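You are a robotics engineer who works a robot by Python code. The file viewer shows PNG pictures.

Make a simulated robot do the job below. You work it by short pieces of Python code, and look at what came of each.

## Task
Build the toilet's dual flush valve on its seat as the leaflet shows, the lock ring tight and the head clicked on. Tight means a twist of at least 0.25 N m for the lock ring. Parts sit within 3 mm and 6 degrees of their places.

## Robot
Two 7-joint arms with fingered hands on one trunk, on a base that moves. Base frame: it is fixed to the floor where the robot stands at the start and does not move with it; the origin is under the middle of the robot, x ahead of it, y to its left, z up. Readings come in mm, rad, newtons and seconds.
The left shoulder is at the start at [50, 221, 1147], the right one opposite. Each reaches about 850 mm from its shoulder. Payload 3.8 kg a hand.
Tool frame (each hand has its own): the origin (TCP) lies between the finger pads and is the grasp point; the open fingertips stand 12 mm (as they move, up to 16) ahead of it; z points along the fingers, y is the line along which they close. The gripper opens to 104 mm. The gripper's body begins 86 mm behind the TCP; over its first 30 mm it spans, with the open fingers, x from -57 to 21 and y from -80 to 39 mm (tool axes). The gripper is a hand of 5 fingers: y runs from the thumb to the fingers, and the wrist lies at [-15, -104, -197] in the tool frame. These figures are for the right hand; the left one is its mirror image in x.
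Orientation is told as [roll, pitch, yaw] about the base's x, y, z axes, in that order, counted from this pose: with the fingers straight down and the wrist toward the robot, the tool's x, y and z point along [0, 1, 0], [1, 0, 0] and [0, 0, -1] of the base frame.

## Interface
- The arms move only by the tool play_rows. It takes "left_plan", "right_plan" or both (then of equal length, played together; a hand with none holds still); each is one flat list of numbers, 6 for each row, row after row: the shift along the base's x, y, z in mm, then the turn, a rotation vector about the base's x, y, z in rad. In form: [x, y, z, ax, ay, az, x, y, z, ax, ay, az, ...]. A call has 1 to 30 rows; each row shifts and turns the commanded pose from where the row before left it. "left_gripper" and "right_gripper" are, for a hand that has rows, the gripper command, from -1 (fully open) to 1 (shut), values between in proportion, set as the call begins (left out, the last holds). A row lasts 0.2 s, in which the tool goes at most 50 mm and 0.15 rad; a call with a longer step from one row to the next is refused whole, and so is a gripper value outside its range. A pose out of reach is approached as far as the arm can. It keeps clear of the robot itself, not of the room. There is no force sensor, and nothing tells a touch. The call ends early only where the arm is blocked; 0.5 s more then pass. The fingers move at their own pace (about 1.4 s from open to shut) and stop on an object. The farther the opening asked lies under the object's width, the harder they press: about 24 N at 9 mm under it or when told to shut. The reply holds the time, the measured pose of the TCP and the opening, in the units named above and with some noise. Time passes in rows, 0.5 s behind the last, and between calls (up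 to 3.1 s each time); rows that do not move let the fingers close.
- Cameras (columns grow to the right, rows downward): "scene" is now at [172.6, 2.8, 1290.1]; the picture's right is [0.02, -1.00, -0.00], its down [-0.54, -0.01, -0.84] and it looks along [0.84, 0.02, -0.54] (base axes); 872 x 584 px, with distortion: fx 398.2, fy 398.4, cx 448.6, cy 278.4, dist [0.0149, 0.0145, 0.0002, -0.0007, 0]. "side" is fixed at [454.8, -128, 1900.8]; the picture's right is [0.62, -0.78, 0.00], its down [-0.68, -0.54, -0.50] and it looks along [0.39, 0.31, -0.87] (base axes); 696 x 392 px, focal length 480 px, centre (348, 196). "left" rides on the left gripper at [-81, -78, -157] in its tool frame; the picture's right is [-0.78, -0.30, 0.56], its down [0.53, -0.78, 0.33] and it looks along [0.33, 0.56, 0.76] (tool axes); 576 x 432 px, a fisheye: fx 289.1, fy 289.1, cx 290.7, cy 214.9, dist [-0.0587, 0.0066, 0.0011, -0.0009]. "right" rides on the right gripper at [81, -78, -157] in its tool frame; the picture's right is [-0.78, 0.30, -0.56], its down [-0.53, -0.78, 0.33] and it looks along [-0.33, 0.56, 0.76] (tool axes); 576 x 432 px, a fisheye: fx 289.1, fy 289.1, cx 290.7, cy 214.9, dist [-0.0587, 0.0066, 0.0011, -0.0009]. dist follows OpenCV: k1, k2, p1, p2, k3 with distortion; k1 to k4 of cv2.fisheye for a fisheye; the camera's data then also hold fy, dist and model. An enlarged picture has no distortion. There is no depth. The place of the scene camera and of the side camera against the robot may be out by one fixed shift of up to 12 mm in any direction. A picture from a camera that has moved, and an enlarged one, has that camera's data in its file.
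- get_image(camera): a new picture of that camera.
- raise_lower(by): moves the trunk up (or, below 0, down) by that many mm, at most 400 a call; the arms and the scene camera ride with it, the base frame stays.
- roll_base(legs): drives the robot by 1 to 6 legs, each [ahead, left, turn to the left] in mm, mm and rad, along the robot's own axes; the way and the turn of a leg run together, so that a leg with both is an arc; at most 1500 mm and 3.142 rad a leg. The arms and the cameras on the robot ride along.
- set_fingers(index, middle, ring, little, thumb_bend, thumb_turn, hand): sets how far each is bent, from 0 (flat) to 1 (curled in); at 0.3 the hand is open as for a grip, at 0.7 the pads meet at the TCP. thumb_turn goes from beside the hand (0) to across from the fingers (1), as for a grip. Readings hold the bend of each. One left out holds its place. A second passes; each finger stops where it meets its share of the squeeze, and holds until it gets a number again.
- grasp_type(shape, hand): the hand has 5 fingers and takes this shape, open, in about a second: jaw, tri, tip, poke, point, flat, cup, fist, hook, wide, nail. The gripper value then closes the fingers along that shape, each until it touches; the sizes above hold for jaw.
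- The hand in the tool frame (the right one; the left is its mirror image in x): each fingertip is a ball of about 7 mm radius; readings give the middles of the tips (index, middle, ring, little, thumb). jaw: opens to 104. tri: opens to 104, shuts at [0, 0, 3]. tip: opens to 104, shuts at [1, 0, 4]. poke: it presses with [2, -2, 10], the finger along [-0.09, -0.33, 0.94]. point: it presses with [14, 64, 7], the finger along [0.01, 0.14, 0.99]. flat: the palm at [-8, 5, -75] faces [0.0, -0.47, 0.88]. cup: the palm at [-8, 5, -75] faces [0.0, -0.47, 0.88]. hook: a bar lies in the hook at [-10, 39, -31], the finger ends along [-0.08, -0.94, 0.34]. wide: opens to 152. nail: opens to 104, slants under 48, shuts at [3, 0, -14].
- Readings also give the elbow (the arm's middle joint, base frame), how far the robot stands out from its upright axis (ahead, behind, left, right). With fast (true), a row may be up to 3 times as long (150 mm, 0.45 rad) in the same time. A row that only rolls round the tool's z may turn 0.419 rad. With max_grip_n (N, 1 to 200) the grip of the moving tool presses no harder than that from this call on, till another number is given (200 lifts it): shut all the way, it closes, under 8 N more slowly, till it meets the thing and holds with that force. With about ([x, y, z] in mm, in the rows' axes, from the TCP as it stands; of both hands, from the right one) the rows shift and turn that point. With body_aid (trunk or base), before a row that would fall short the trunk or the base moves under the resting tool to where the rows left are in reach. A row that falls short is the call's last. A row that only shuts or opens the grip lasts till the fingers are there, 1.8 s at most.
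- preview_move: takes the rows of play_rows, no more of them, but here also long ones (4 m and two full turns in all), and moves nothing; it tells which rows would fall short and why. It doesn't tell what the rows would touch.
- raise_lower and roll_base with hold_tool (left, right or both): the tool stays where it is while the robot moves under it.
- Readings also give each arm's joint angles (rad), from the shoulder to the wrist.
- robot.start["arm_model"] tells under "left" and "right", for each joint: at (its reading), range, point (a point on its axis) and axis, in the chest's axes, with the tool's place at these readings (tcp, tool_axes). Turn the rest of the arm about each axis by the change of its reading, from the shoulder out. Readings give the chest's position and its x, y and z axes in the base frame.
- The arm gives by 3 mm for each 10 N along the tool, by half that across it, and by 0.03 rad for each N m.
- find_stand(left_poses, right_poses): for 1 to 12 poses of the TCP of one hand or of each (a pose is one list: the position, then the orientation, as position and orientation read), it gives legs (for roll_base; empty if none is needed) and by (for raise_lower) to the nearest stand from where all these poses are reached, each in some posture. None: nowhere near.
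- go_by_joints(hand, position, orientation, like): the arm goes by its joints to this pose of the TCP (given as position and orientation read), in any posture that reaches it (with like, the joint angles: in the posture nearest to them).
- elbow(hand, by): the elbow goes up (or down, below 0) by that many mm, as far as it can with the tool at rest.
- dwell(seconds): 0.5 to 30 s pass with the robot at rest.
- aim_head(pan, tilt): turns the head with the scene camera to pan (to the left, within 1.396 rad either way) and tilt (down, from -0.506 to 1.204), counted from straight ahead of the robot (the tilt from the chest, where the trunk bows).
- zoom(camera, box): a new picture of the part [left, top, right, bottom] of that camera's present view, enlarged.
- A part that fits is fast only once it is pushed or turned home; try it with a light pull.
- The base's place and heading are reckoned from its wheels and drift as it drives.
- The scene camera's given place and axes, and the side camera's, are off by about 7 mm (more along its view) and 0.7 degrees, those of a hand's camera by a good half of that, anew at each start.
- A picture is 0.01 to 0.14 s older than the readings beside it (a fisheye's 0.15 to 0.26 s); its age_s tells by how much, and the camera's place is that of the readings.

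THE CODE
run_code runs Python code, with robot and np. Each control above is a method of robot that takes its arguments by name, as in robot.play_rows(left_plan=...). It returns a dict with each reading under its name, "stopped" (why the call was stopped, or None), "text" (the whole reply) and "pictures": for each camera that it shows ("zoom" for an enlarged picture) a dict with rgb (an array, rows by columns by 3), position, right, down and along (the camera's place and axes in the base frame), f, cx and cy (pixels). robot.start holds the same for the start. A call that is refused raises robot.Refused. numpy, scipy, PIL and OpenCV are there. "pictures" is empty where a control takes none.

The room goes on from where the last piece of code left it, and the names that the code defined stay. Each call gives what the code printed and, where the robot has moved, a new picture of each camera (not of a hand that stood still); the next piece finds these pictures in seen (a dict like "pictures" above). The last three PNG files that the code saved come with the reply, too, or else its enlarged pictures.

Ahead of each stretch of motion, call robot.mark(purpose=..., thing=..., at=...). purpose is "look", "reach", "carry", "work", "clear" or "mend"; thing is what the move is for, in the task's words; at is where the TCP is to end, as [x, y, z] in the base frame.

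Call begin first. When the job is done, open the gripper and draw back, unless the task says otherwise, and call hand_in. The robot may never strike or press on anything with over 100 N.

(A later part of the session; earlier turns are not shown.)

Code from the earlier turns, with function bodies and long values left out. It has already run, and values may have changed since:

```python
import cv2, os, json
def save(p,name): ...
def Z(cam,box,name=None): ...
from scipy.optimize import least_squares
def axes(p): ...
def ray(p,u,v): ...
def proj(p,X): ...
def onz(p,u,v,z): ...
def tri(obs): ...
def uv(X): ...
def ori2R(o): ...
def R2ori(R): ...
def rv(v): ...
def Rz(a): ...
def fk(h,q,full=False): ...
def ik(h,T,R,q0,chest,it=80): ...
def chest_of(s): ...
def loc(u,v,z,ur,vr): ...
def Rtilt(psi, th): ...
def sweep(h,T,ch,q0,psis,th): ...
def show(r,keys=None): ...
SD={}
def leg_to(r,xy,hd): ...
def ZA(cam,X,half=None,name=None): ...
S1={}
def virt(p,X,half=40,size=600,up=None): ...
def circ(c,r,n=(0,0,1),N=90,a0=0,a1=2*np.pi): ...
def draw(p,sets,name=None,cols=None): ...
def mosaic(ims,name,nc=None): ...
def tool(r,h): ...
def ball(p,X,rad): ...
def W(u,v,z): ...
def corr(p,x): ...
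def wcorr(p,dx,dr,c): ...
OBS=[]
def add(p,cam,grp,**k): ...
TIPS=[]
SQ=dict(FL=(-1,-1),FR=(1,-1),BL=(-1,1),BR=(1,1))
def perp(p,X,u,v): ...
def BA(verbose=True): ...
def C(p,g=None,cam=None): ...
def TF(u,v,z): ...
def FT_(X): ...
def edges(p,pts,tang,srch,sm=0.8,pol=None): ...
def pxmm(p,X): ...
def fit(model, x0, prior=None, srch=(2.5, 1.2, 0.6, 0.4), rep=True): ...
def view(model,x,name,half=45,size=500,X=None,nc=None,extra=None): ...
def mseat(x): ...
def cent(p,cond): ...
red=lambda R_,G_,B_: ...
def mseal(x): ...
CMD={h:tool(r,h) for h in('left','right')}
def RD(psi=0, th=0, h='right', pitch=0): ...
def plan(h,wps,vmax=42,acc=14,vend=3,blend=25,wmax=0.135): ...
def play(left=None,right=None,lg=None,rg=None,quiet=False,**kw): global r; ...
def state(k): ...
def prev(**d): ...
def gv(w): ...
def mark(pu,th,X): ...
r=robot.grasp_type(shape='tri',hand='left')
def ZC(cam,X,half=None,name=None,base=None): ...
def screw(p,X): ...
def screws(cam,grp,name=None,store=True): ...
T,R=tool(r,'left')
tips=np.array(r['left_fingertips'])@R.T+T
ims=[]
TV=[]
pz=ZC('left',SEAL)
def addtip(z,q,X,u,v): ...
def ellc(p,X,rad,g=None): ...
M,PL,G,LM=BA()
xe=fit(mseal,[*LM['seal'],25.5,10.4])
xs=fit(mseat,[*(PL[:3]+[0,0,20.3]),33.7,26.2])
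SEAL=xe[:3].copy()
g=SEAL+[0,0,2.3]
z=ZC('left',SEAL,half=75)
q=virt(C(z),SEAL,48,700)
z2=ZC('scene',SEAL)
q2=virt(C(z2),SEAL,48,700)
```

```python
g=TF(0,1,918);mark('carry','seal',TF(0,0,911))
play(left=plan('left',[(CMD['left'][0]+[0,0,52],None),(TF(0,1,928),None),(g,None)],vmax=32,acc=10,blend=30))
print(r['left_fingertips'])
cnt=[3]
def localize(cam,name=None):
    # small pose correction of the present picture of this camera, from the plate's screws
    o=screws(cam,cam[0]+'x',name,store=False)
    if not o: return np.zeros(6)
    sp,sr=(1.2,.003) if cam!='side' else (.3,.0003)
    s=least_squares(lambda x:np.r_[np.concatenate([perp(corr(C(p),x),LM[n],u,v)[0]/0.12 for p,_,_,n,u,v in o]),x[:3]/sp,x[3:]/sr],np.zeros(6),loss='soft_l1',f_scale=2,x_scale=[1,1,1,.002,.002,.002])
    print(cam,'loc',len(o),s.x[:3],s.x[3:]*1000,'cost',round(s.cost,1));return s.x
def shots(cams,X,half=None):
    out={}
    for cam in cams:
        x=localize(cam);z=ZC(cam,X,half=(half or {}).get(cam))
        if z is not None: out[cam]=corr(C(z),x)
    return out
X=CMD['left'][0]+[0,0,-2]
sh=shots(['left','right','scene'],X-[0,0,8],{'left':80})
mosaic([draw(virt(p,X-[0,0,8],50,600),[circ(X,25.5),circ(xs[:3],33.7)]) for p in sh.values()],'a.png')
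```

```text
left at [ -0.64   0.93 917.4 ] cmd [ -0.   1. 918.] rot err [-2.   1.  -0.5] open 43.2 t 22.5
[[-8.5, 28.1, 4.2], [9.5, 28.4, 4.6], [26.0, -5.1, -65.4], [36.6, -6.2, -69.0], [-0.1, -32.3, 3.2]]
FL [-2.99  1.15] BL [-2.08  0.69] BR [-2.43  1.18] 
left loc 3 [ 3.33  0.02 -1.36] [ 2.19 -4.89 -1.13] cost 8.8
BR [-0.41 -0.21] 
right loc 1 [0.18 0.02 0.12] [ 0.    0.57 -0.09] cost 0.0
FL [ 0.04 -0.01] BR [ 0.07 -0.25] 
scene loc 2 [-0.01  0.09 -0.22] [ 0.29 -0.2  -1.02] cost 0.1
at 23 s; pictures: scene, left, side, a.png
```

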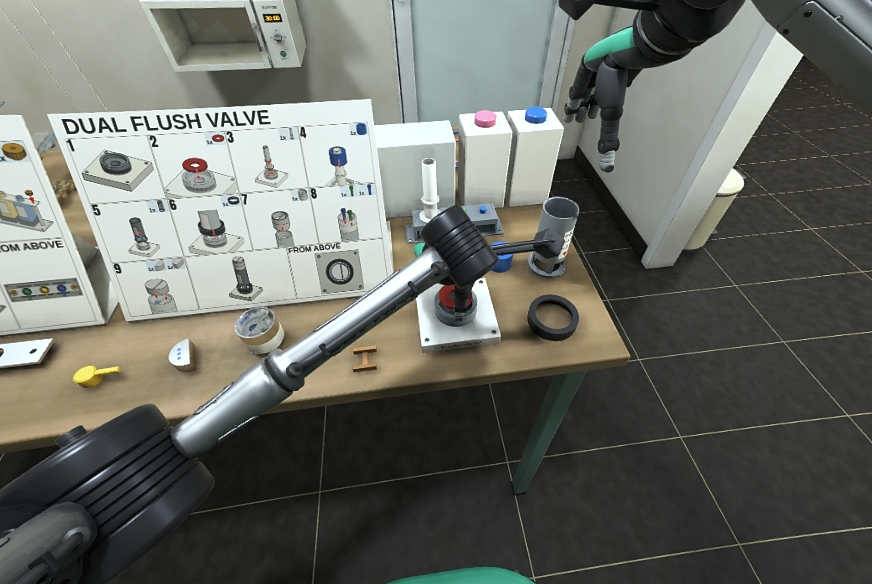

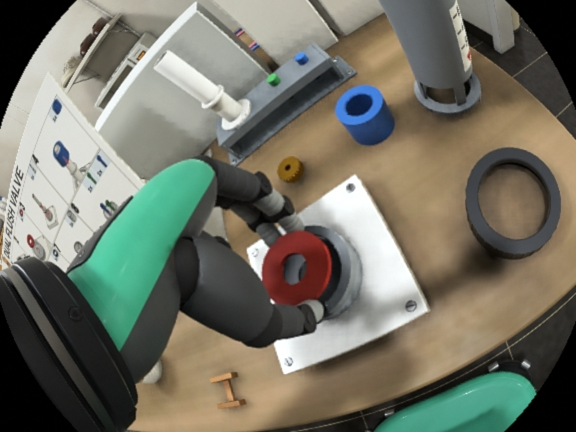

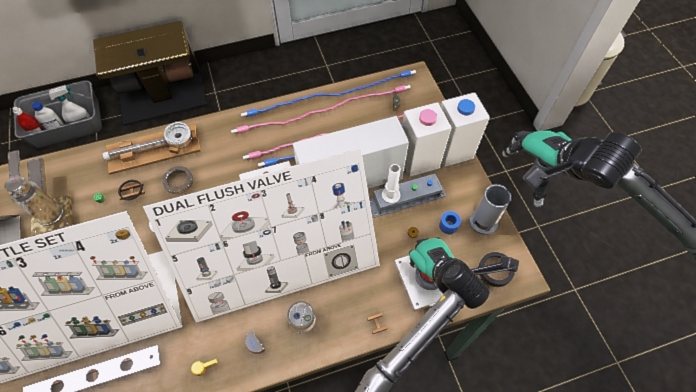

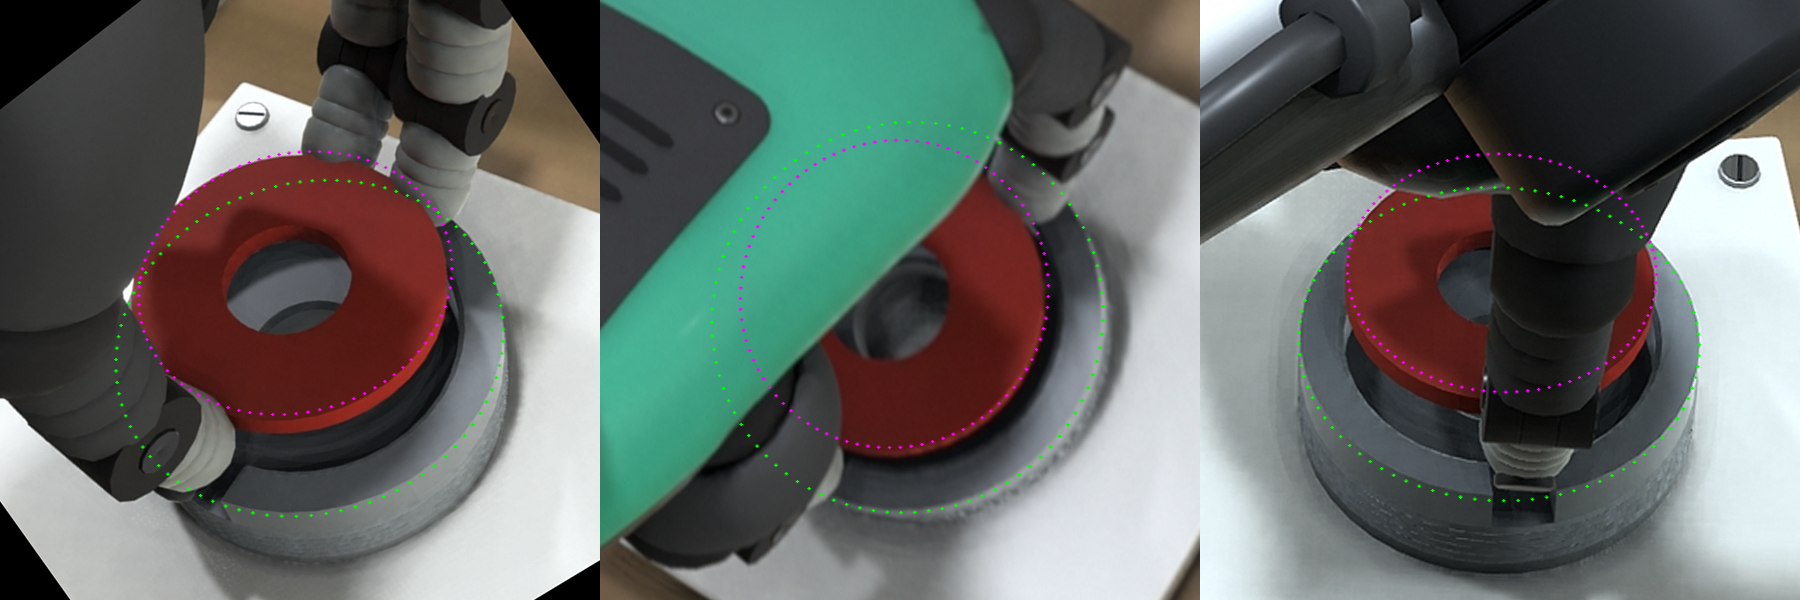

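```python
def nrm(a,b): return Rz(PL[3])@np.array([a,b,1.])
def arc(p,c,rad,n,a0,a1,N=40):
    # angles in degrees in the table frame: 0 = right, 90 = far
    return circ(c,rad,n,N,np.radians(a0)+PL[3],np.radians(a1)+PL[3])
def m1(x):
    c_=TF(*x[:3]);n=nrm(*x[3:5]);L_,R_,S_=sh['left'],sh['right'],sh['scene']
    return [(L_,arc(L_,c_,25.56,n,-70,50)),(L_,arc(L_,c_,25.56,n,115,165)),(L_,arc(L_,c_,10.46,n,0,360,60)),(R_,arc(R_,c_,25.56,n,-70,50)),(R_,arc(R_,c_,10.46,n,-80,60)),(S_,arc(S_,c_,25.56,n,140,250)),(S_,arc(S_,c_,25.56,n,-40,10)),(S_,arc(S_,c_,10.46,n,120,250))]
x=fit(m1,[-0.5,-0.3,915.8,0,0],srch=(1.2,.8,.5,.4));print(x);view(m1,x,'a.png',half=40,size=600)
```

```text
fit med [(0.06, 27), (0.03, 33), (0.08, 41), (0.23, 9), (0.04, 29), (0.04, 25), (0.09, 31), (0.12, 25)]
[ -0.47  -0.24 915.79   0.02  -0.01]
at 23 s; pictures: a.png
```

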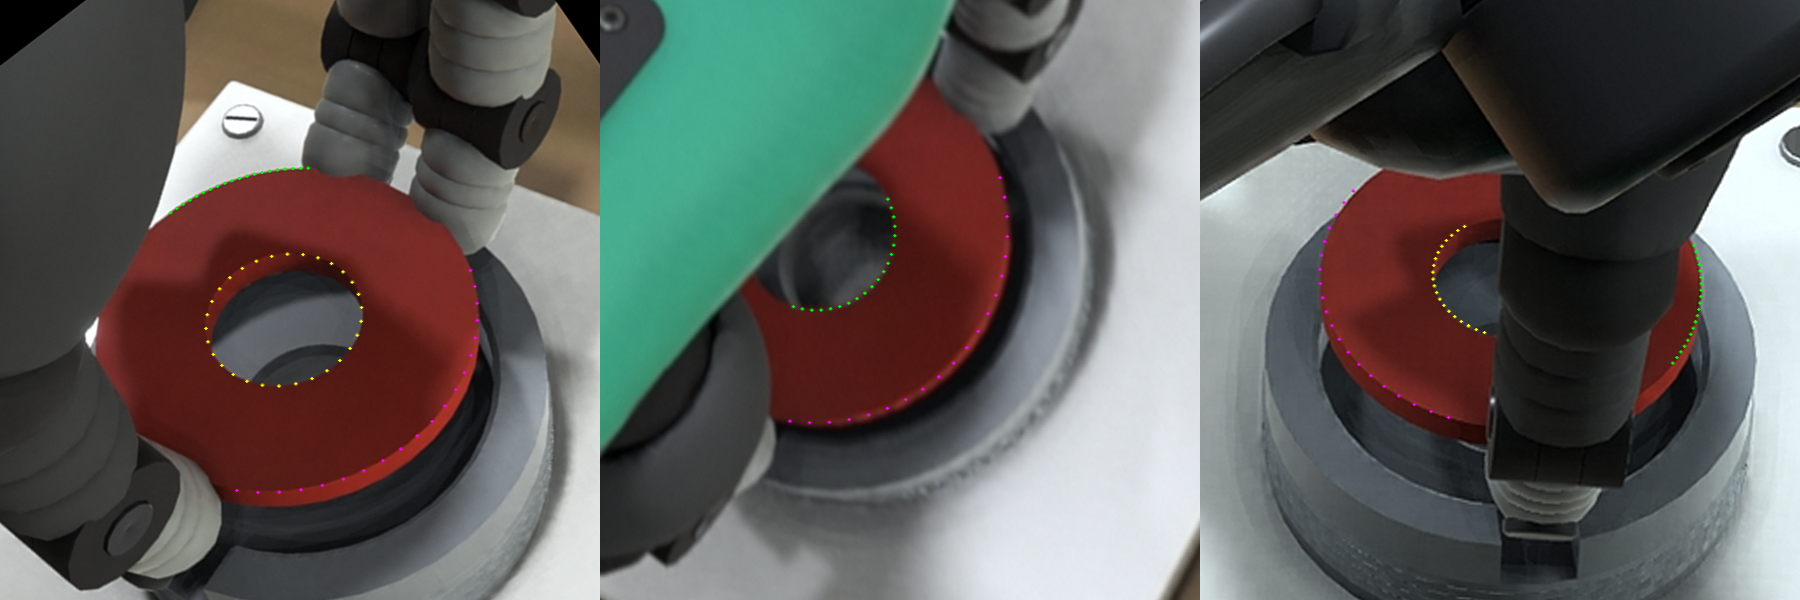

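```python
def dT(du,dv,dz): return Rz(PL[3])@np.array([du,dv,dz],float)
def rel(h,du,dv,dz,**k): return plan(h,[(CMD[h][0]+dT(du,dv,dz),None)],**k)
play(left=rel('left',.45,.2,-7,vmax=4,acc=4,vend=2))
mark('clear','seal',CMD['left'][0])
play(left=np.zeros((1,6)),lg=gv(60))
sh=shots(['left','right','scene'],xs[:3],{'left':80})
mosaic([virt(p,xs[:3],45,600)['rgb'] for p in sh.values()],'a.png')
```

```text
left at [ -0.33   0.06 914.  ] cmd [  0.45   1.2  911.  ] rot err [ 5.   -0.01 -2.49] open 43.5 t 23.4
left at [  0.42   1.13 910.3 ] cmd [  0.45   1.2  911.  ] rot err [-1.   3.  -1.5] open 60.8 t 24.9
FL [-2.98  1.56] BL [-2.19  2.31] BR [-1.47  2.62] 
left loc 3 [3.15 1.07 0.33] [ 0.61 -3.74 -1.08] cost 6.3
BR [-0.8  -0.51] 
right loc 1 [0.37 0.   0.25] [ 0.08  1.17 -0.14] cost 0.1
FL [-0.02 -0.21] 
scene loc 1 [ 0.   -0.05  0.01] [0.2  0.   0.01] cost 0.0
at 25 s; pictures: scene, left, side, a.png
```

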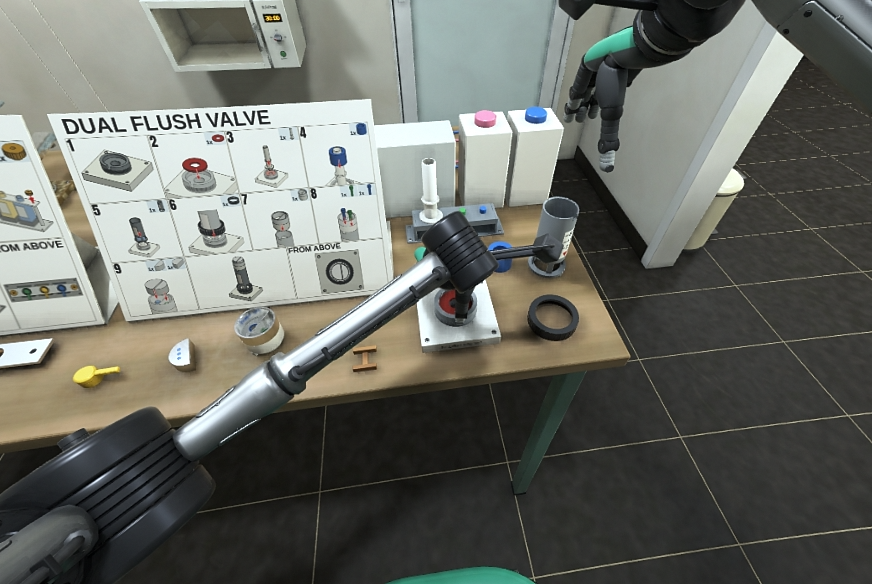

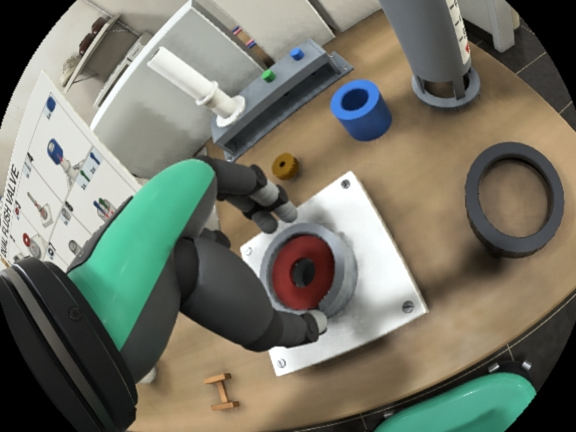

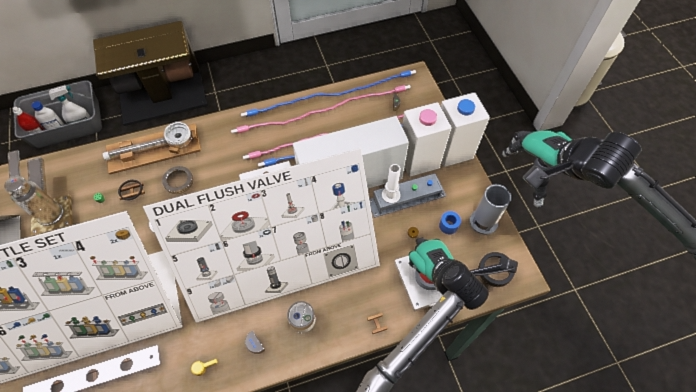

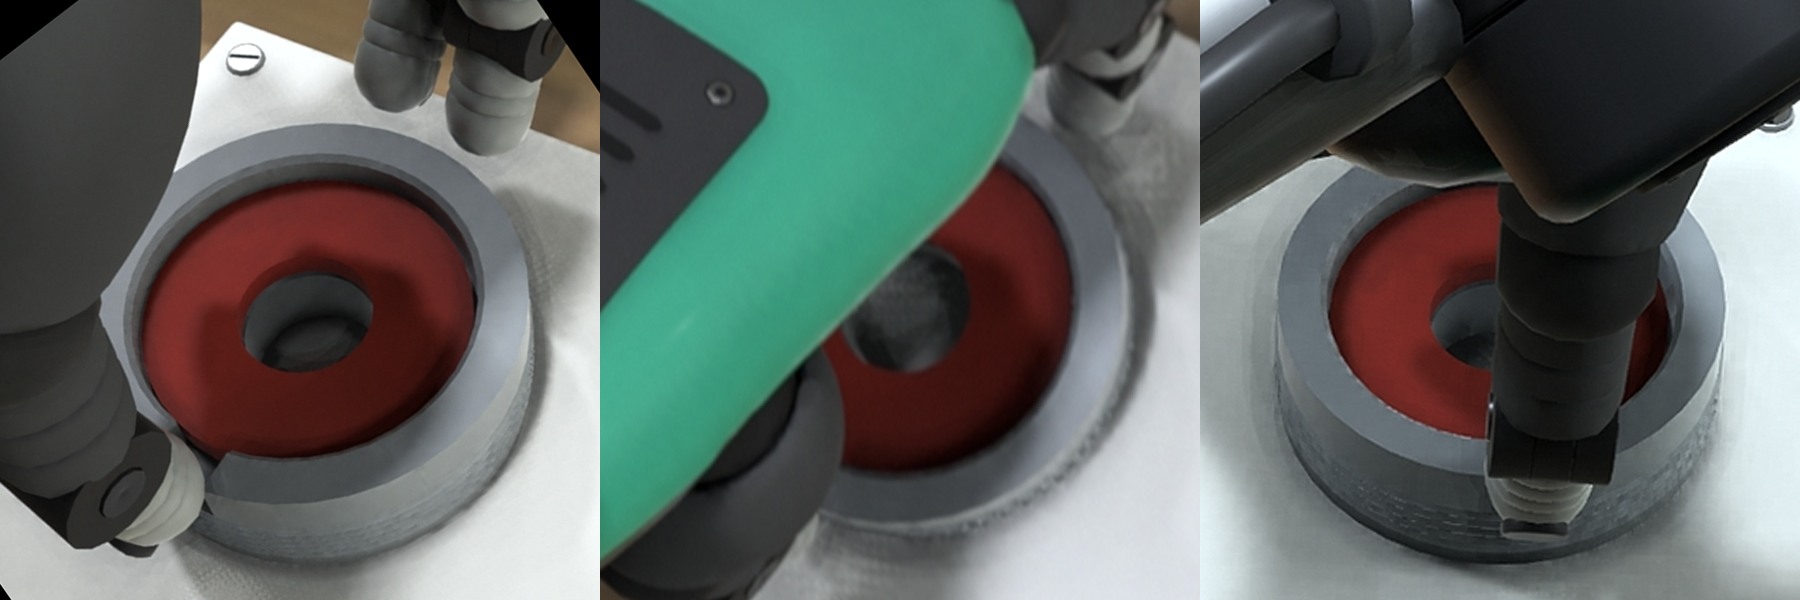

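```python
qs={k:virt(p,xs[:3],45,600) for k,p in sh.items()}
T,R=tool(r,'left');tips=np.array(r['left_fingertips'])@R.T+T
a_,e=tri([(qs['left'],488,114),(qs['right'],493,93)]);print('index',FT_(a_),e,FT_(tips[0]))
a_,e=tri([(qs['left'],158,495),(qs['scene'],340,483)]);print('thumb',FT_(a_),e,FT_(tips[4]))
L_,R_,S_=sh['left'],sh['right'],sh['scene']
def m1(x):
    c_=TF(*x[:3]);n=nrm(*x[3:5])
    return [(L_,arc(L_,c_,25.56,n,40,190)),(L_,arc(L_,c_,10.46,n,0,360,60)),(R_,arc(R_,c_,10.46,n,-80,60)),(S_,arc(S_,c_,25.56,n,120,180)),(S_,arc(S_,c_,10.46,n,120,250))]
print(fit(m1,[0,0,895.5,0,0],srch=(1.2,.8,.5,.4)))
xl=localize('left')
LV={}
for n,X in dict(tube=TF(-10,211,960),tubetop=TF(-10,211,1020),flt=TF(105,100,880),hous=TF(185,85,880),ring=TF(155,-30,870),rods=TF(65,211,900)).items():
    z=ZC('left',X,half=60)
    LV[n]=corr(C(z),xl) if z is not None else None
mosaic([virt(LV[n],X,60,500)['rgb'] for n,X in dict(tube=TF(-10,211,940),tubetop=TF(-10,211,1000),flt=TF(105,100,880),hous=TF(185,85,880),ring=TF(155,-30,870),rods=TF(65,211,900)).items()],'a.png',3)
```

```text
index [  9.78  40.62 903.59] [0.2, 0.2] [  9.26  39.41 906.04]
thumb [  1.33 -36.92 902.32] [0.3, 0.3] [  0.05 -36.28 907.44]
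fit med [(0.05, 26), (0.06, 44), (0.09, 12), (0.05, 32), (0.03, 27)]
[ -0.18  -0.07 895.53  -0.01  -0.  ]
FL [-2.98  1.56] BL [-2.44  2.52] BR [-1.46  2.63] 
left loc 3 [2.77 1.01 0.45] [ 0.16 -1.78 -1.35] cost 4.0
at 25 s; pictures: a.png
```

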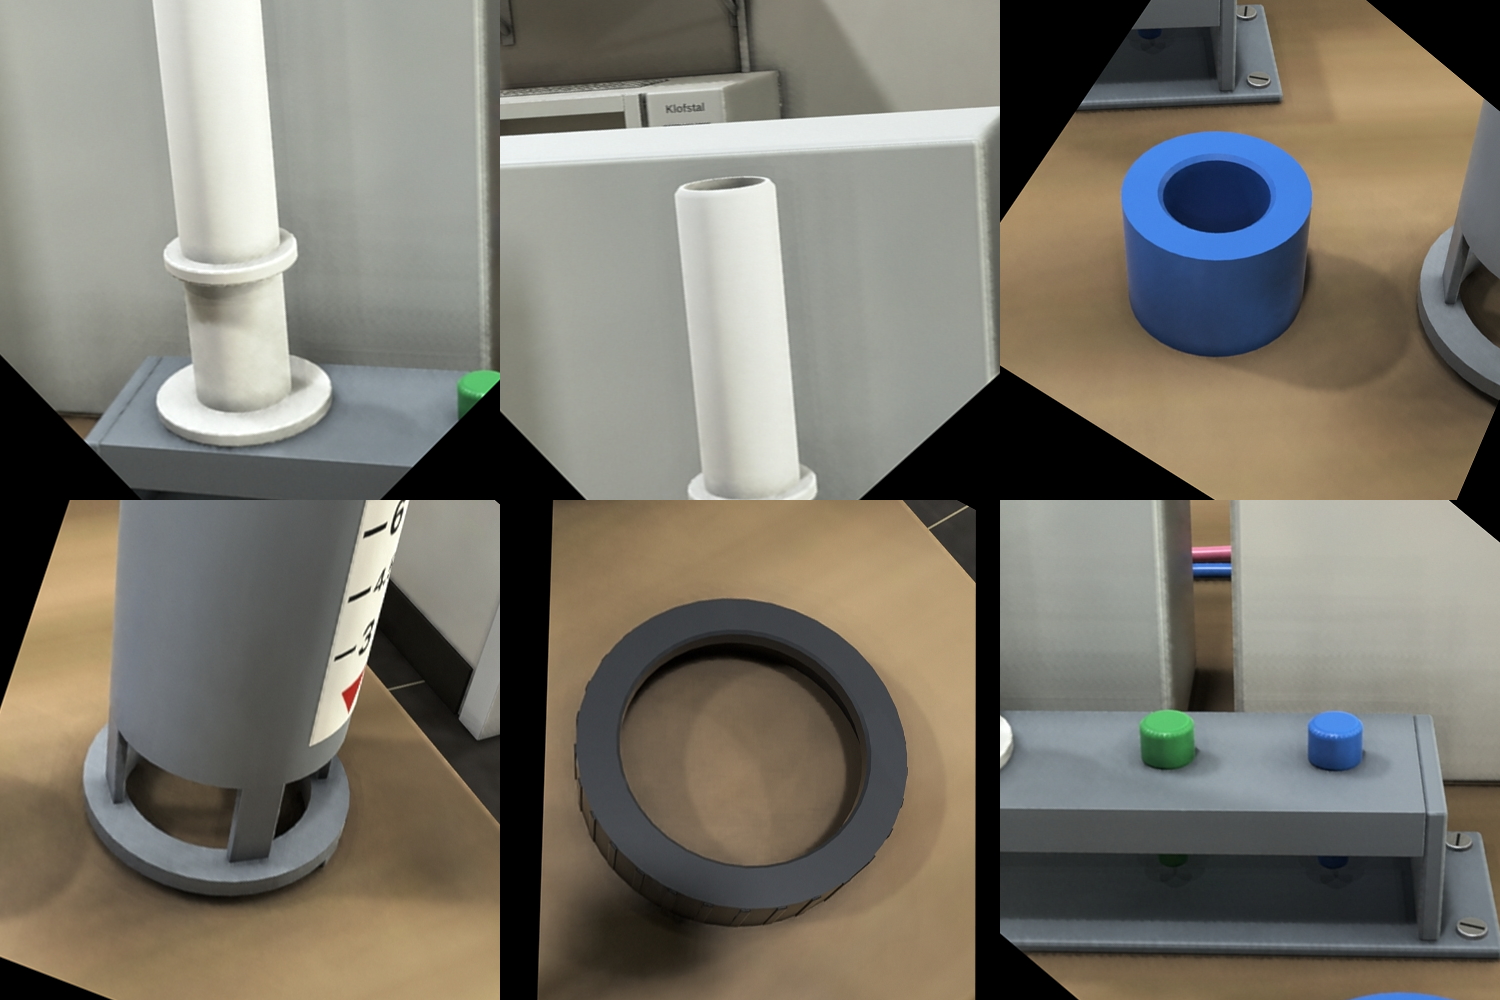

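```python
raw={k:ZC(k,xs[:3],half=80 if k=='left' else None) for k in sh}
for k,i,u,v in [('left',0,488,114),('right',0,493,93),('left',4,158,495),('scene',4,340,483)]:
    o_,d_=ray(qs[k],u,v);TIPS.append((raw[k],k,tips[i],*proj(sh[k],o_+200*d_)[0]))
    if k!='left': TIPS.append(TIPS[-1])
screws('left','l3')
LVraw={n:ZC('left',X,half=60) for n,X in dict(tube=TF(-10,211,960),flt=TF(105,100,880),hous=TF(185,85,880),ring=TF(155,-30,870),rods=TF(65,211,900)).items()}
q=virt(LV['rods'],TF(65,211,900),60,500)
for n,u,v in [('rodG',167,222),('rodB',336,222),('rackFR',471,426)]:
    o_,d_=ray(q,u,v);add(LVraw['rods'],'left','l3',**{n:tuple(proj(LV['rods'],o_+200*d_)[0])})
M,PL,G,LM=BA();YAW=PL[3]+np.pi/2
for n in ['rodG','rodB','hb','hg','d2','brass','seal']: print(n,FT_(LM[n]))
RV={n:ZC('right',X,half=60) for n,X in dict(tube=TF(-10,211,980),flt=TF(105,100,880),hous=TF(185,85,940),ring=TF(155,-30,870),box=TF(40,260,1000)).items()}
SV={n:ZC('scene',X) for n,X in dict(tube=TF(-10,211,980),ring=TF(155,-30,870),box=TF(40,260,1000)).items()}
Xb=TF(20,250,1010)
mosaic([virt(C(RV['box'],'r1'),Xb,70,600)['rgb'],virt(C(SV['box']),Xb,70,600)['rgb'],virt(C(LVraw['tube'],'l3'),Xb,70,600)['rgb']],'a.png')
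```

```text
FL [-2.98  1.56] BL [-2.14  2.18] BR [-1.46  2.63] 
sd rodB 0.91; r0 BR 0.72; 
cost 39.184022644789174 plate [846.82 -17.16 881.59] -32.25469277841181 50.89442948015008 sig [0.58 0.72 1.15 0.   0.13] odo [-6.06  6.07] 0.007324020404929693
left [-0.13  1.12  8.69] [-5.8  -4.73  1.96]
right [-0.05 -1.37 -6.58] [-2.16 -0.41  3.58]
scene [ 1.   -2.14 -2.91] [ 3.52 -5.86  6.78]
side [-10.95   4.08   3.16] [ -1.85 -15.09 -14.49]
l0 [ 0.16  0.21 -0.22] [-0.62  1.03  0.28]
l1 [ 0.48 -0.27  0.41] [ 0.97 -0.01 -0.4 ]
l2 [-1.8  -0.01  0.  ] [-0.56 -1.87  0.07]
l3 [0.44 0.2  0.22] [-0.93 -0.59 -0.44]
r0 [ 0.19 -0.41 -0.1 ] [ 0.28 -0.43  0.7 ]
r1 [ 0.55 -0.45 -0.24] [0.66 1.3  0.38]
rodG [ 45.1  209.88 909.99]
rodB [ 84.94 208.89 910.66]
hb [-304.37    1.71  891.37]
hg [-283.63   -9.29  890.19]
d2 [-406.81  -21.45  880.39]
brass [  7.6  114.39 875.61]
seal [-144.95  -59.73  874.44]
at 25 s; pictures: a.png
```

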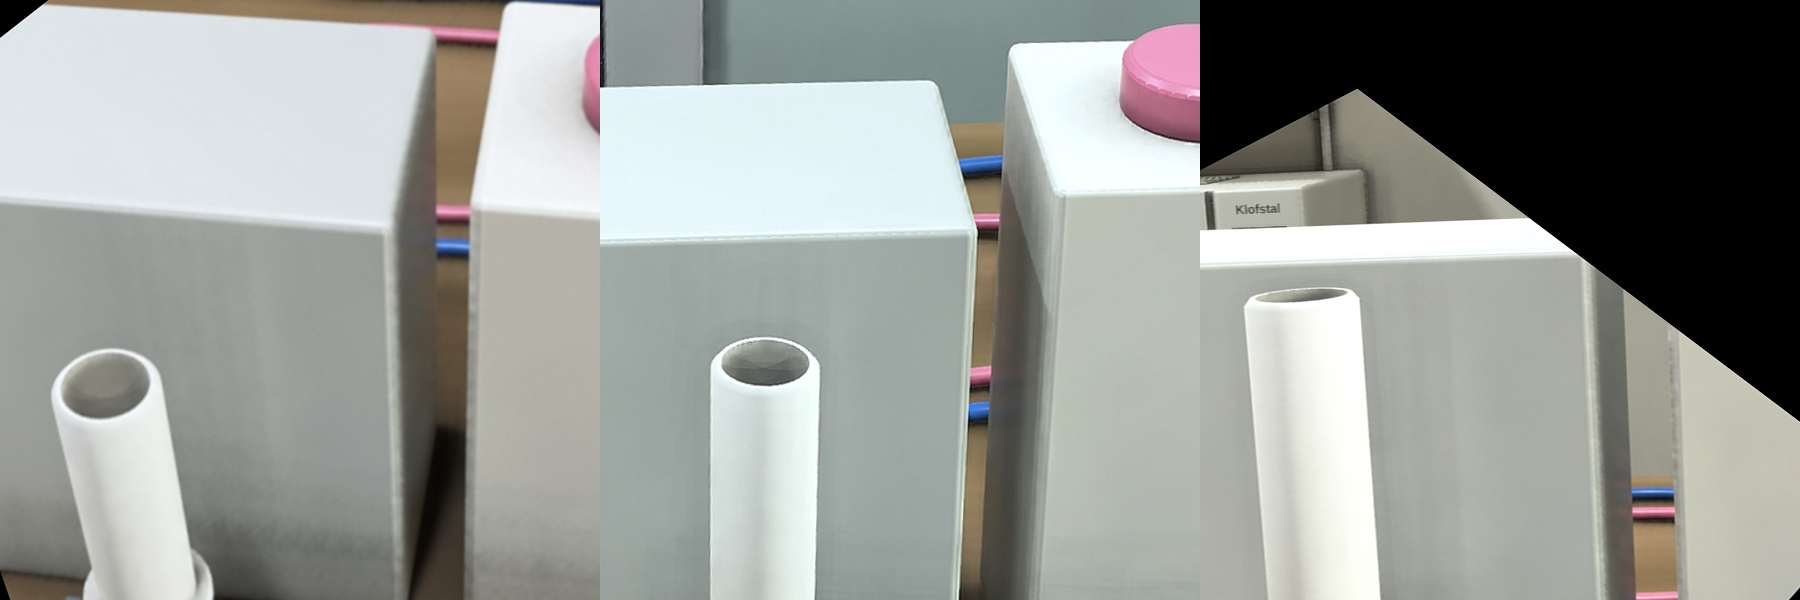

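```python
q3=[virt(C(RV['box'],'r1'),Xb,70,600),virt(C(SV['box']),Xb,70,600),virt(C(LVraw['tube'],'l3'),Xb,70,600)]
X,e=tri([(q3[0],390,229),(q3[1],374,231),(q3[2],386,258)]);print('box corner',FT_(X),e)
X,e=tri([(q3[0],474,202),(q3[1],459,192)]);print('pink corner',FT_(X),e)
X,e=tri([(q3[0],106,385),(q3[1],165,361),(q3[2],102,296)]);print('tube top',FT_(X),e);TT=X
def sil(p,c,rad,z0,z1,side,n=(0,0,1),N=20):
    # silhouette line of a cylinder whose axis passes through c along n; z0,z1 are offsets along n
    n=np.array(n,float);n/=np.linalg.norm(n);w=p['position']-c;w=w-n*(w@n);D=np.linalg.norm(w);w/=D;t=np.cross(n,w)
    e=w*rad/D+side*t*np.sqrt(1-(rad/D)**2)
    return c+rad*e+np.outer(np.linspace(z0,z1,N),n)
pT=[C(RV['tube'],'r1'),C(SV['tube']),C(LVraw['tube'],'l3'),C(SD['tube'])]
def mt(x):
    o=[];c_=TF(*x[:3])
    for p in pT:
        o+=[(p,circ(c_,x[3])),(p,sil(p,c_,x[4],-60,-5,1)),(p,sil(p,c_,x[4],-60,-5,-1))]
    return o
xt=fit(mt,[*FT_(TT),9.5,11],srch=(1.2,.8,.5));print('tube',xt);view(mt,xt,'a.png',half=70,size=600,X=TF(-10,210,955),nc=2)
pF=[C(RV['flt'],'r1'),C(S1['sc_rack']),C(LVraw['flt'],'l3'),C(SD['flt'])]
def mf(x):
    o=[];c_=TF(*x[:3])
    for p in pF: o+=[(p,circ(c_,x[3])),(p,circ(c_-[0,0,1],x[4]))]
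    o.append((pF[2],arc(pF[2],TF(x[0],x[1],x[5]),x[3],(0,0,1),-170,-20)))
    return o
X,e=tri([(pF[1],543,519),(virt(LV['flt'],TF(105,100,880),60,500),217,196)]);print(FT_(X),e)
xf=fit(mf,[*FT_(X),22,12.5,862]);print('float',xf);view(mf,xf,'b.png',half=35,size=400,nc=4)
```

```text
box corner [  38.85  268.66 1017.22] [0.3, 0.8, 0.6]
pink corner [  58.83  267.58 1028.46] [0.6, 0.6]
tube top [ -14.92  210.76 1018.37] [0.3, 0.4, 0.3]
fit med [(0.17, 13), (0.09, 10), (0.22, 8), (0.04, 86), (0.05, 20), (0.04, 20), (0.11, 70), (0.04, 14), (0.04, 18), (0.06, 65), (0.12, 13), (0.04, 14)]
tube [ -14.74  209.59 1018.9     9.67   12.01]
[ 98.07 110.09 890.32] [1.1, 1.1]
fit med [(0.09, 39), (0.08, 32), (0.14, 61), (0.02, 69), (0.03, 63), (0.08, 80), (0.04, 65), (0.13, 43), (0.07, 8)]
float [ 97.15 107.72 894.78  22.42  12.71 858.06]
at 25 s; pictures: a.png, b.png
```

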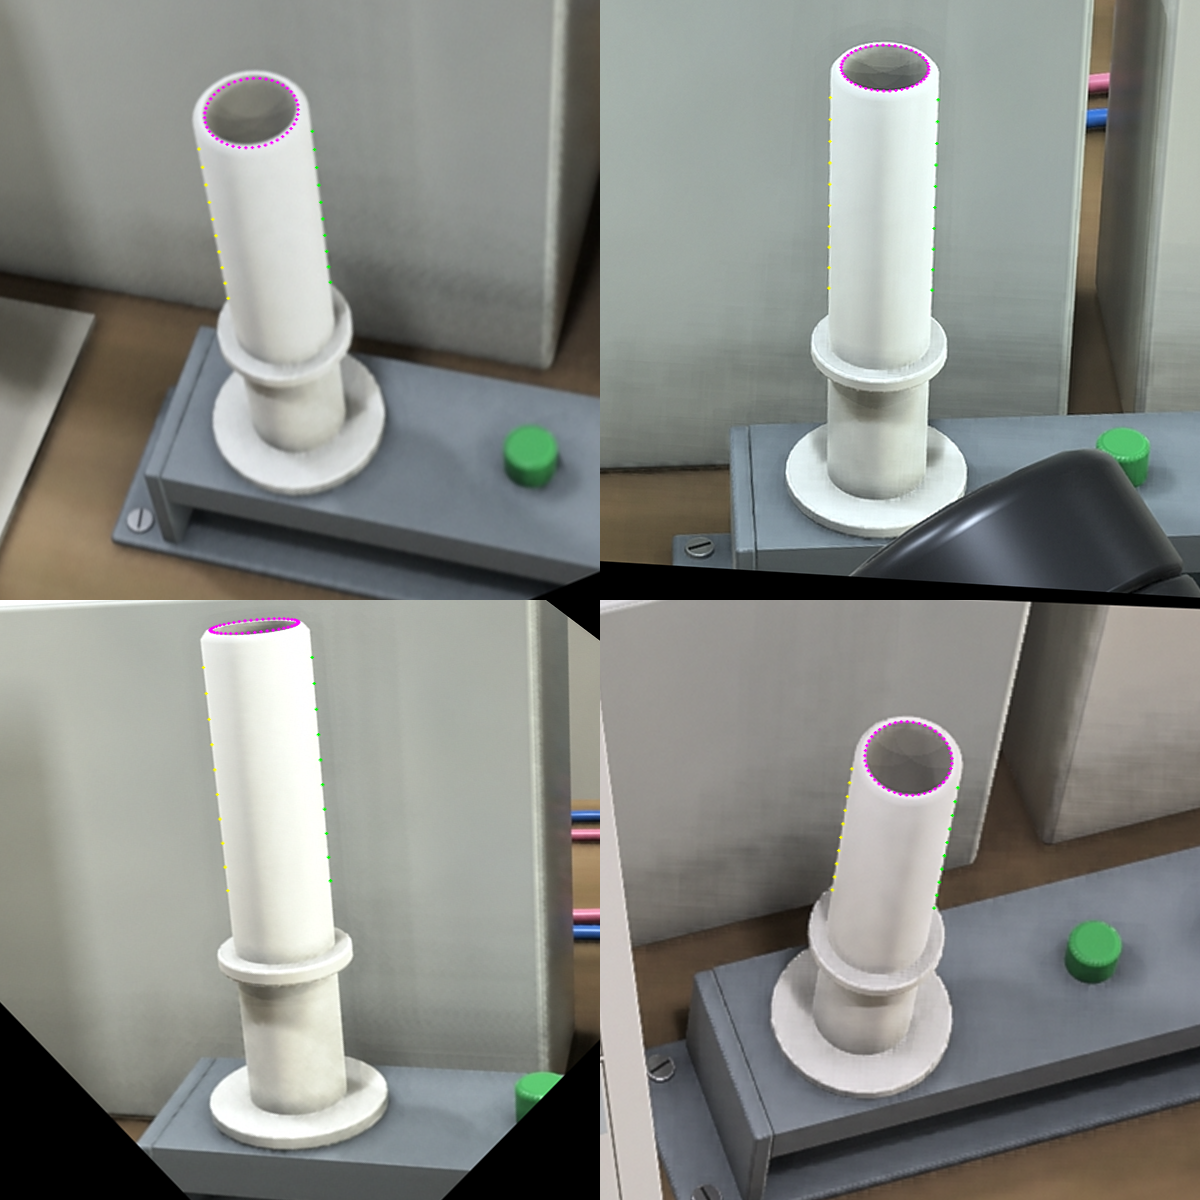

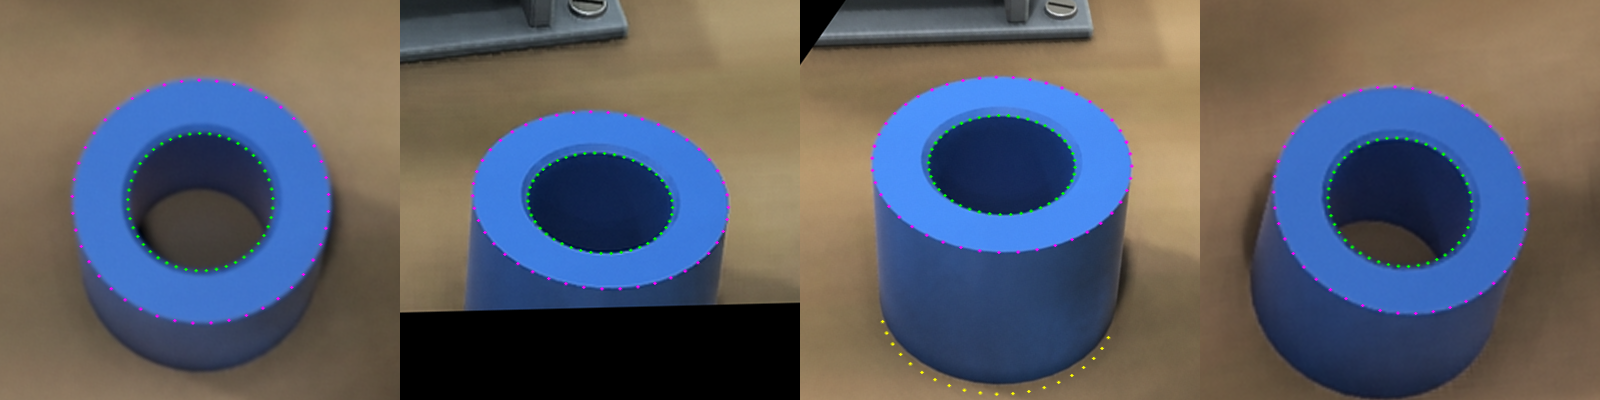

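```python
TUBE=TF(xt[0],xt[1],xt[2]);g=TUBE+[0,0,-16]
mark('reach','tube',g)
r=robot.grasp_type(shape='tri',hand='right');print(r['right_fingertips'])
lp=plan('left',[(CMD['left'][0]+[0,0,50],None),(TF(-280,-30,970),RD(-50))],blend=40)
rp=plan('right',[(TUBE+[0,0,60],RD(0)),(TUBE+[0,0,25],None)],vmax=30,blend=25)
prev(left=lp);prev(right=rp)
play(left=lp,right=rp,lg=gv(80),rg=gv(46));print(r['right_fingertips'])
```

```text
[[8.8, 58.4, 2.7], [-8.5, 59.0, 3.8], [-25.5, -7.6, -51.8], [-37.1, -9.4, -56.7], [-0.2, -59.1, 2.5]]
every row is in reach
left fingertips at the last pose, as now bent (base frame): [[631.0, 102.0, 966.0], [629.0, 120.0, 966.0], [583.0, 130.0, 1025.0], [580.0, 141.0, 1032.0], [556.0, 101.0, 967.0]]
every row is in reach
right fingertips at the last pose, as now bent (base frame): [[970.0, 222.0, 1041.0], [986.0, 213.0, 1040.0], [964.0, 148.0, 1096.0], [973.0, 141.0, 1101.0], [915.0, 118.0, 1042.0]]
left at [-281.13  -31.42  970.6 ] cmd [-280.  -30.  970.] rot err [-3.71 -1.81  1.82] open 78.5 t 28.7
right at [ -14.78  210.57 1044.  ] cmd [ -14.74  209.59 1043.9 ] rot err [-2.   -2.    0.16] open 46.6 t 28.7
[[9.5, 29.7, 4.0], [-8.6, 29.3, 2.6], [-24.7, -6.9, -54.7], [-36.9, -7.5, -62.0], [-0.4, -30.5, 3.2]]
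at 29 s; pictures: scene, right, left, side
```

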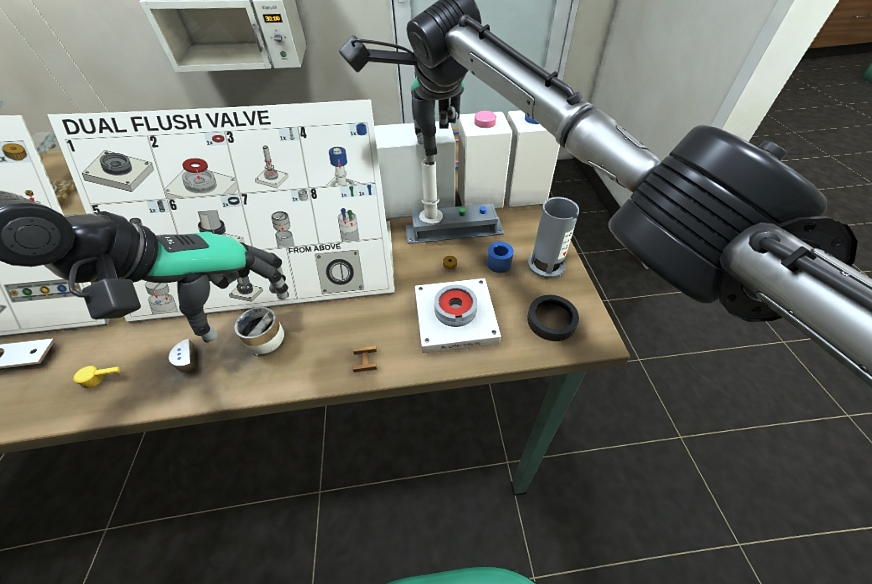

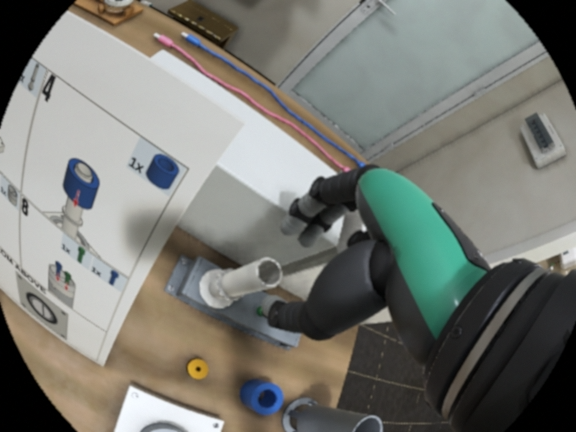

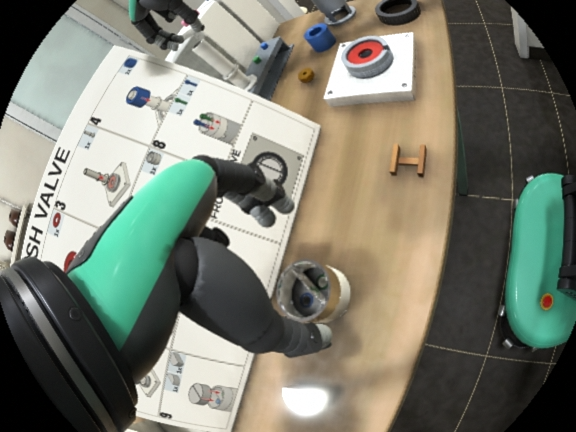

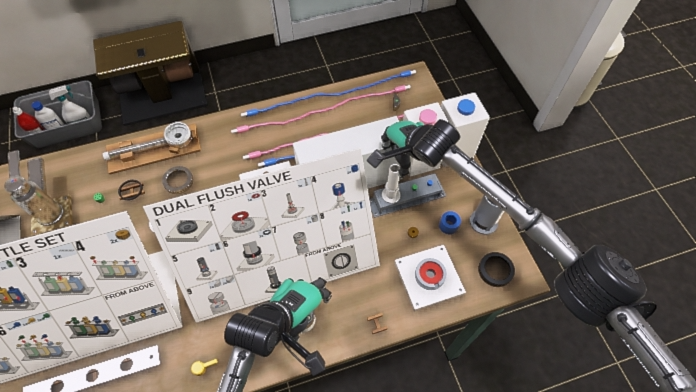

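```python
screws('left','l4');screws('right','r4')
M,PL,G,LM=BA();YAW=PL[3]+np.pi/2
T,R=tool(r,'right');tips=np.array(r['right_fingertips'])@R.T+T;Xc=T+[0,0,-10]
V3={k:ZC(k,Xc,half={'right':70}.get(k)) for k in ['right','left','scene','side']}
GG={'right':'r4','left':'l4'}
Q3={k:virt(C(p,GG.get(k)),Xc,50,700) for k,p in V3.items()}
mosaic([draw(q,[np.vstack([ball(q,t,7) for t in tips[[0,1,4]]]),circ(TF(*xt[:3]),9.7,N=40)]) for q in Q3.values()],'a.png',2)
```

```text
FL [-0.43  0.08] FR [-0.84 -0.57] BL [-0.56 -0.14] BR [-0.91 -0.64] 
BL [-0.55  1.28] BR [-0.45  0.94] 
sd rodB 0.91; r0 BR 0.73; 
cost 41.05217629712097 plate [846.99 -16.82 881.19] -32.30747872507777 50.94915020396115 sig [0.53 0.59 0.96 0.   0.1 ] odo [-6.43  6.72] 0.00662464168164502
left [-0.02  1.27  8.94] [-5.04 -5.28  1.86]
right [ 0.08 -1.26 -6.51] [-2.11 -0.75  3.72]
scene [ 0.71 -1.78 -2.89] [ 4.16 -5.51  7.35]
side [-11.49   4.8    2.9 ] [ -0.91 -14.74 -13.99]
l0 [ 0.16  0.24 -0.21] [-0.81  1.09  0.31]
l1 [ 0.33 -0.27  0.3 ] [ 1.2   0.01 -0.29]
l2 [-1.87 -0.08  0.1 ] [-0.42 -1.74  0.41]
l3 [0.48 0.04 0.26] [-0.82 -0.36  0.02]
l4 [0.13 0.08 0.01] [-0.03 -0.47 -1.  ]
r0 [ 0.2  -0.41 -0.08] [ 0.24 -0.32  0.75]
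r1 [ 0.6  -0.6  -0.15] [0.64 1.73 0.95]
r4 [ 0.06  0.39 -0.1 ] [-0.31 -0.37 -0.72]
at 29 s; pictures: a.png
```

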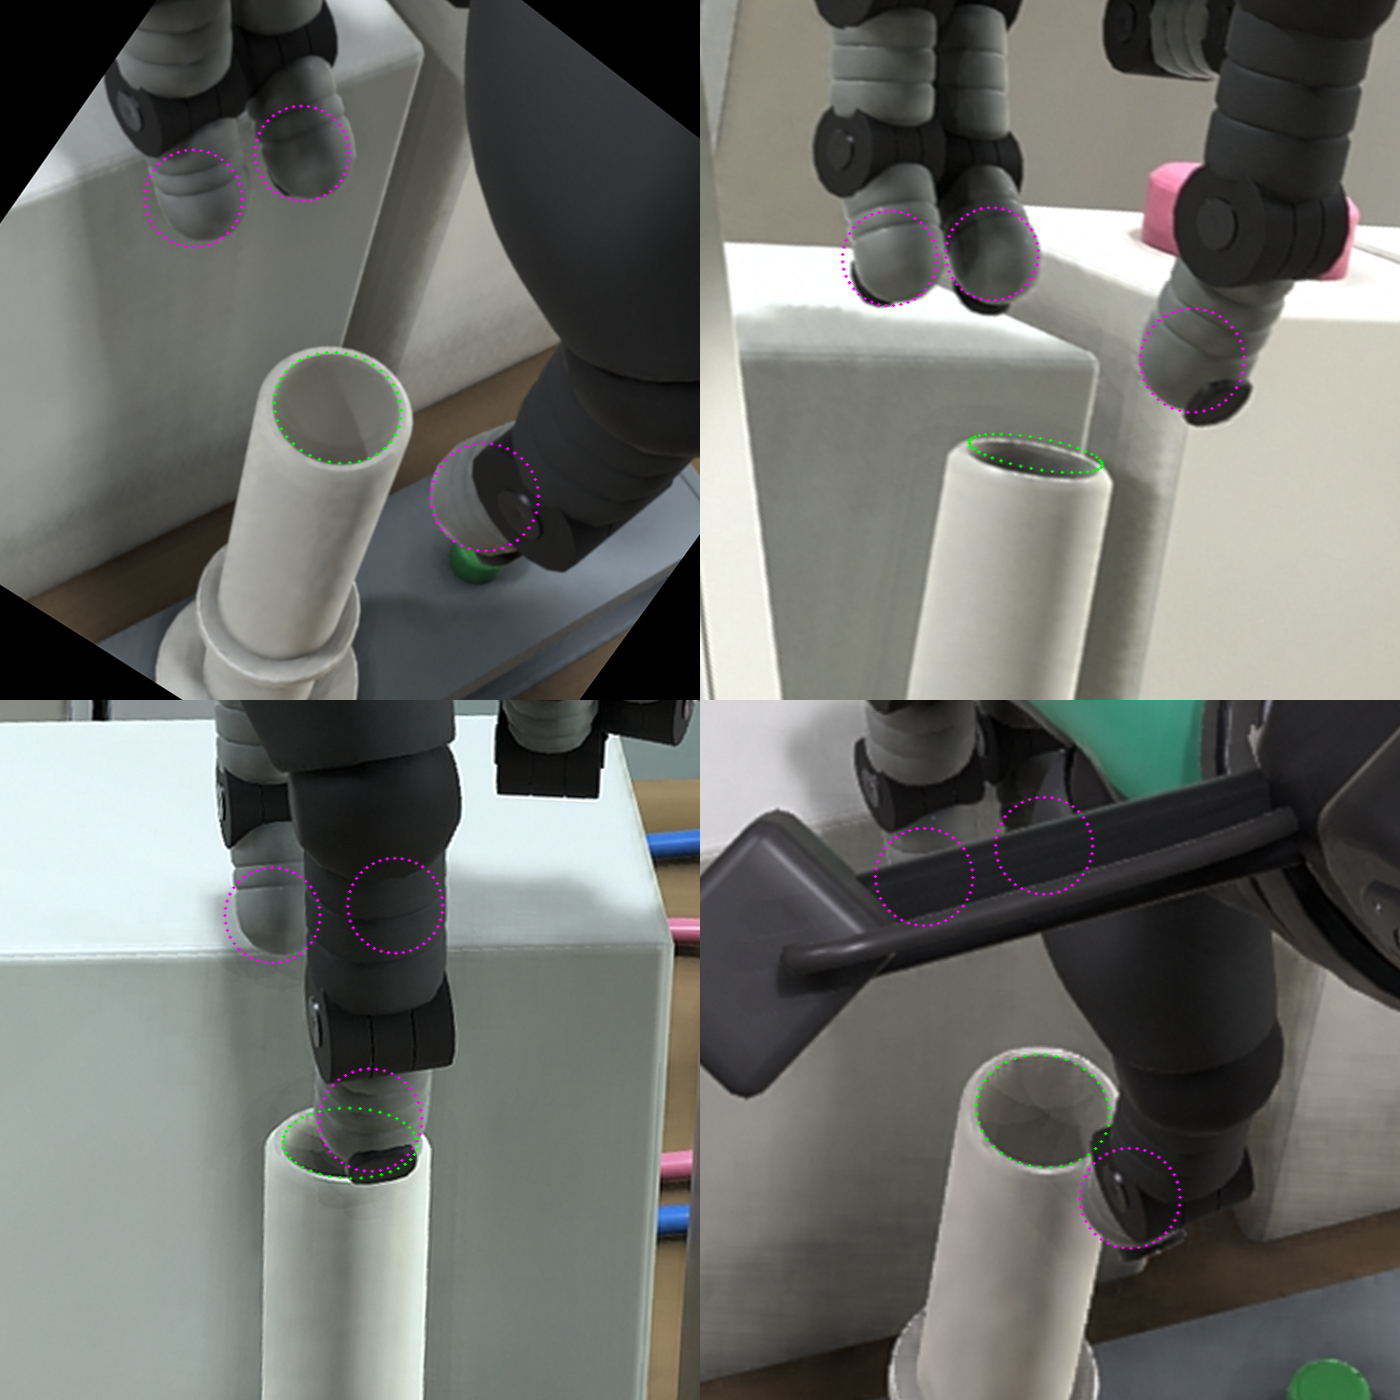

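```python
TUBE=TF(*xt[:3]);g=TUBE+[0,0,-14.5]
play(right=plan('right',[(g,RD())],vmax=20,acc=10),rg=gv(40))
play(right=np.zeros((1,6)),rg=1,max_grip_n=12);print(r['right_fingertips'])
if 12<r['right_opening']<28:
    mark('carry','tube',TF(0,0,1002))
    play(right=plan('right',[(g+[0,0,52],None),(TF(0,0,1050),None),(TF(0,0,1030),None)],vmax=35,acc=9,blend=22))
    X=TF(0,0,915);sh=shots(['right','left','scene','side'],X,{'right':70})
    mosaic([virt(p,X,50,600)['rgb'] for p in sh.values()],'a.png',2)
```

```text
right at [ -14.58  210.76 1002.6 ] cmd [ -14.74  209.59 1004.4 ] rot err [-2.   -2.    1.08] open 39.5 t 29.8
right at [ -14.58  210.76 1002.6 ] cmd [ -14.74  209.59 1004.4 ] rot err [-2.   -1.    1.08] open 16.4 t 31.1
[[8.9, 14.2, 5.0], [-9.4, 14.1, 4.4], [-24.7, -6.9, -54.7], [-35.9, -7.6, -62.6], [-0.4, -19.6, 2.5]]
right at [  -0.01    0.61 1029.2 ] cmd [   0.    0. 1030.] rot err [-2.   -1.    1.08] open 14.2 t 34.0
FL [-0.98 -1.66] FR [-1.09 -1.49] BL [-1.25 -1.71] 
right loc 3 [ 0.68 -0.52  0.85] [0.19 2.71 1.2 ] cost 1.1
FL [1.59 1.37] FR [1.08 0.97] BL [1.63 1.76] BR [0.47 2.37] 
left loc 4 [0.68 2.45 0.84] [ 4.23  2.34 -2.  ] cost 21.8
FL [-0.15 -0.09] FR [-0.05 -0.1 ] BL [-0.22  0.23] BR [-0.11  0.07] 
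scene loc 4 [-0.36 -0.27  0.77] [-0.53  0.76 -0.35] cost 0.7
FL [-0.17 -0.29] FR [-0.13 -0.21] BL [-0.1  -0.09] 
side loc 3 [ 0.03 -0.09  0.07] [ 0.09  0.02 -0.04] cost 0.9
at 34 s; pictures: scene, right, side, a.png
```

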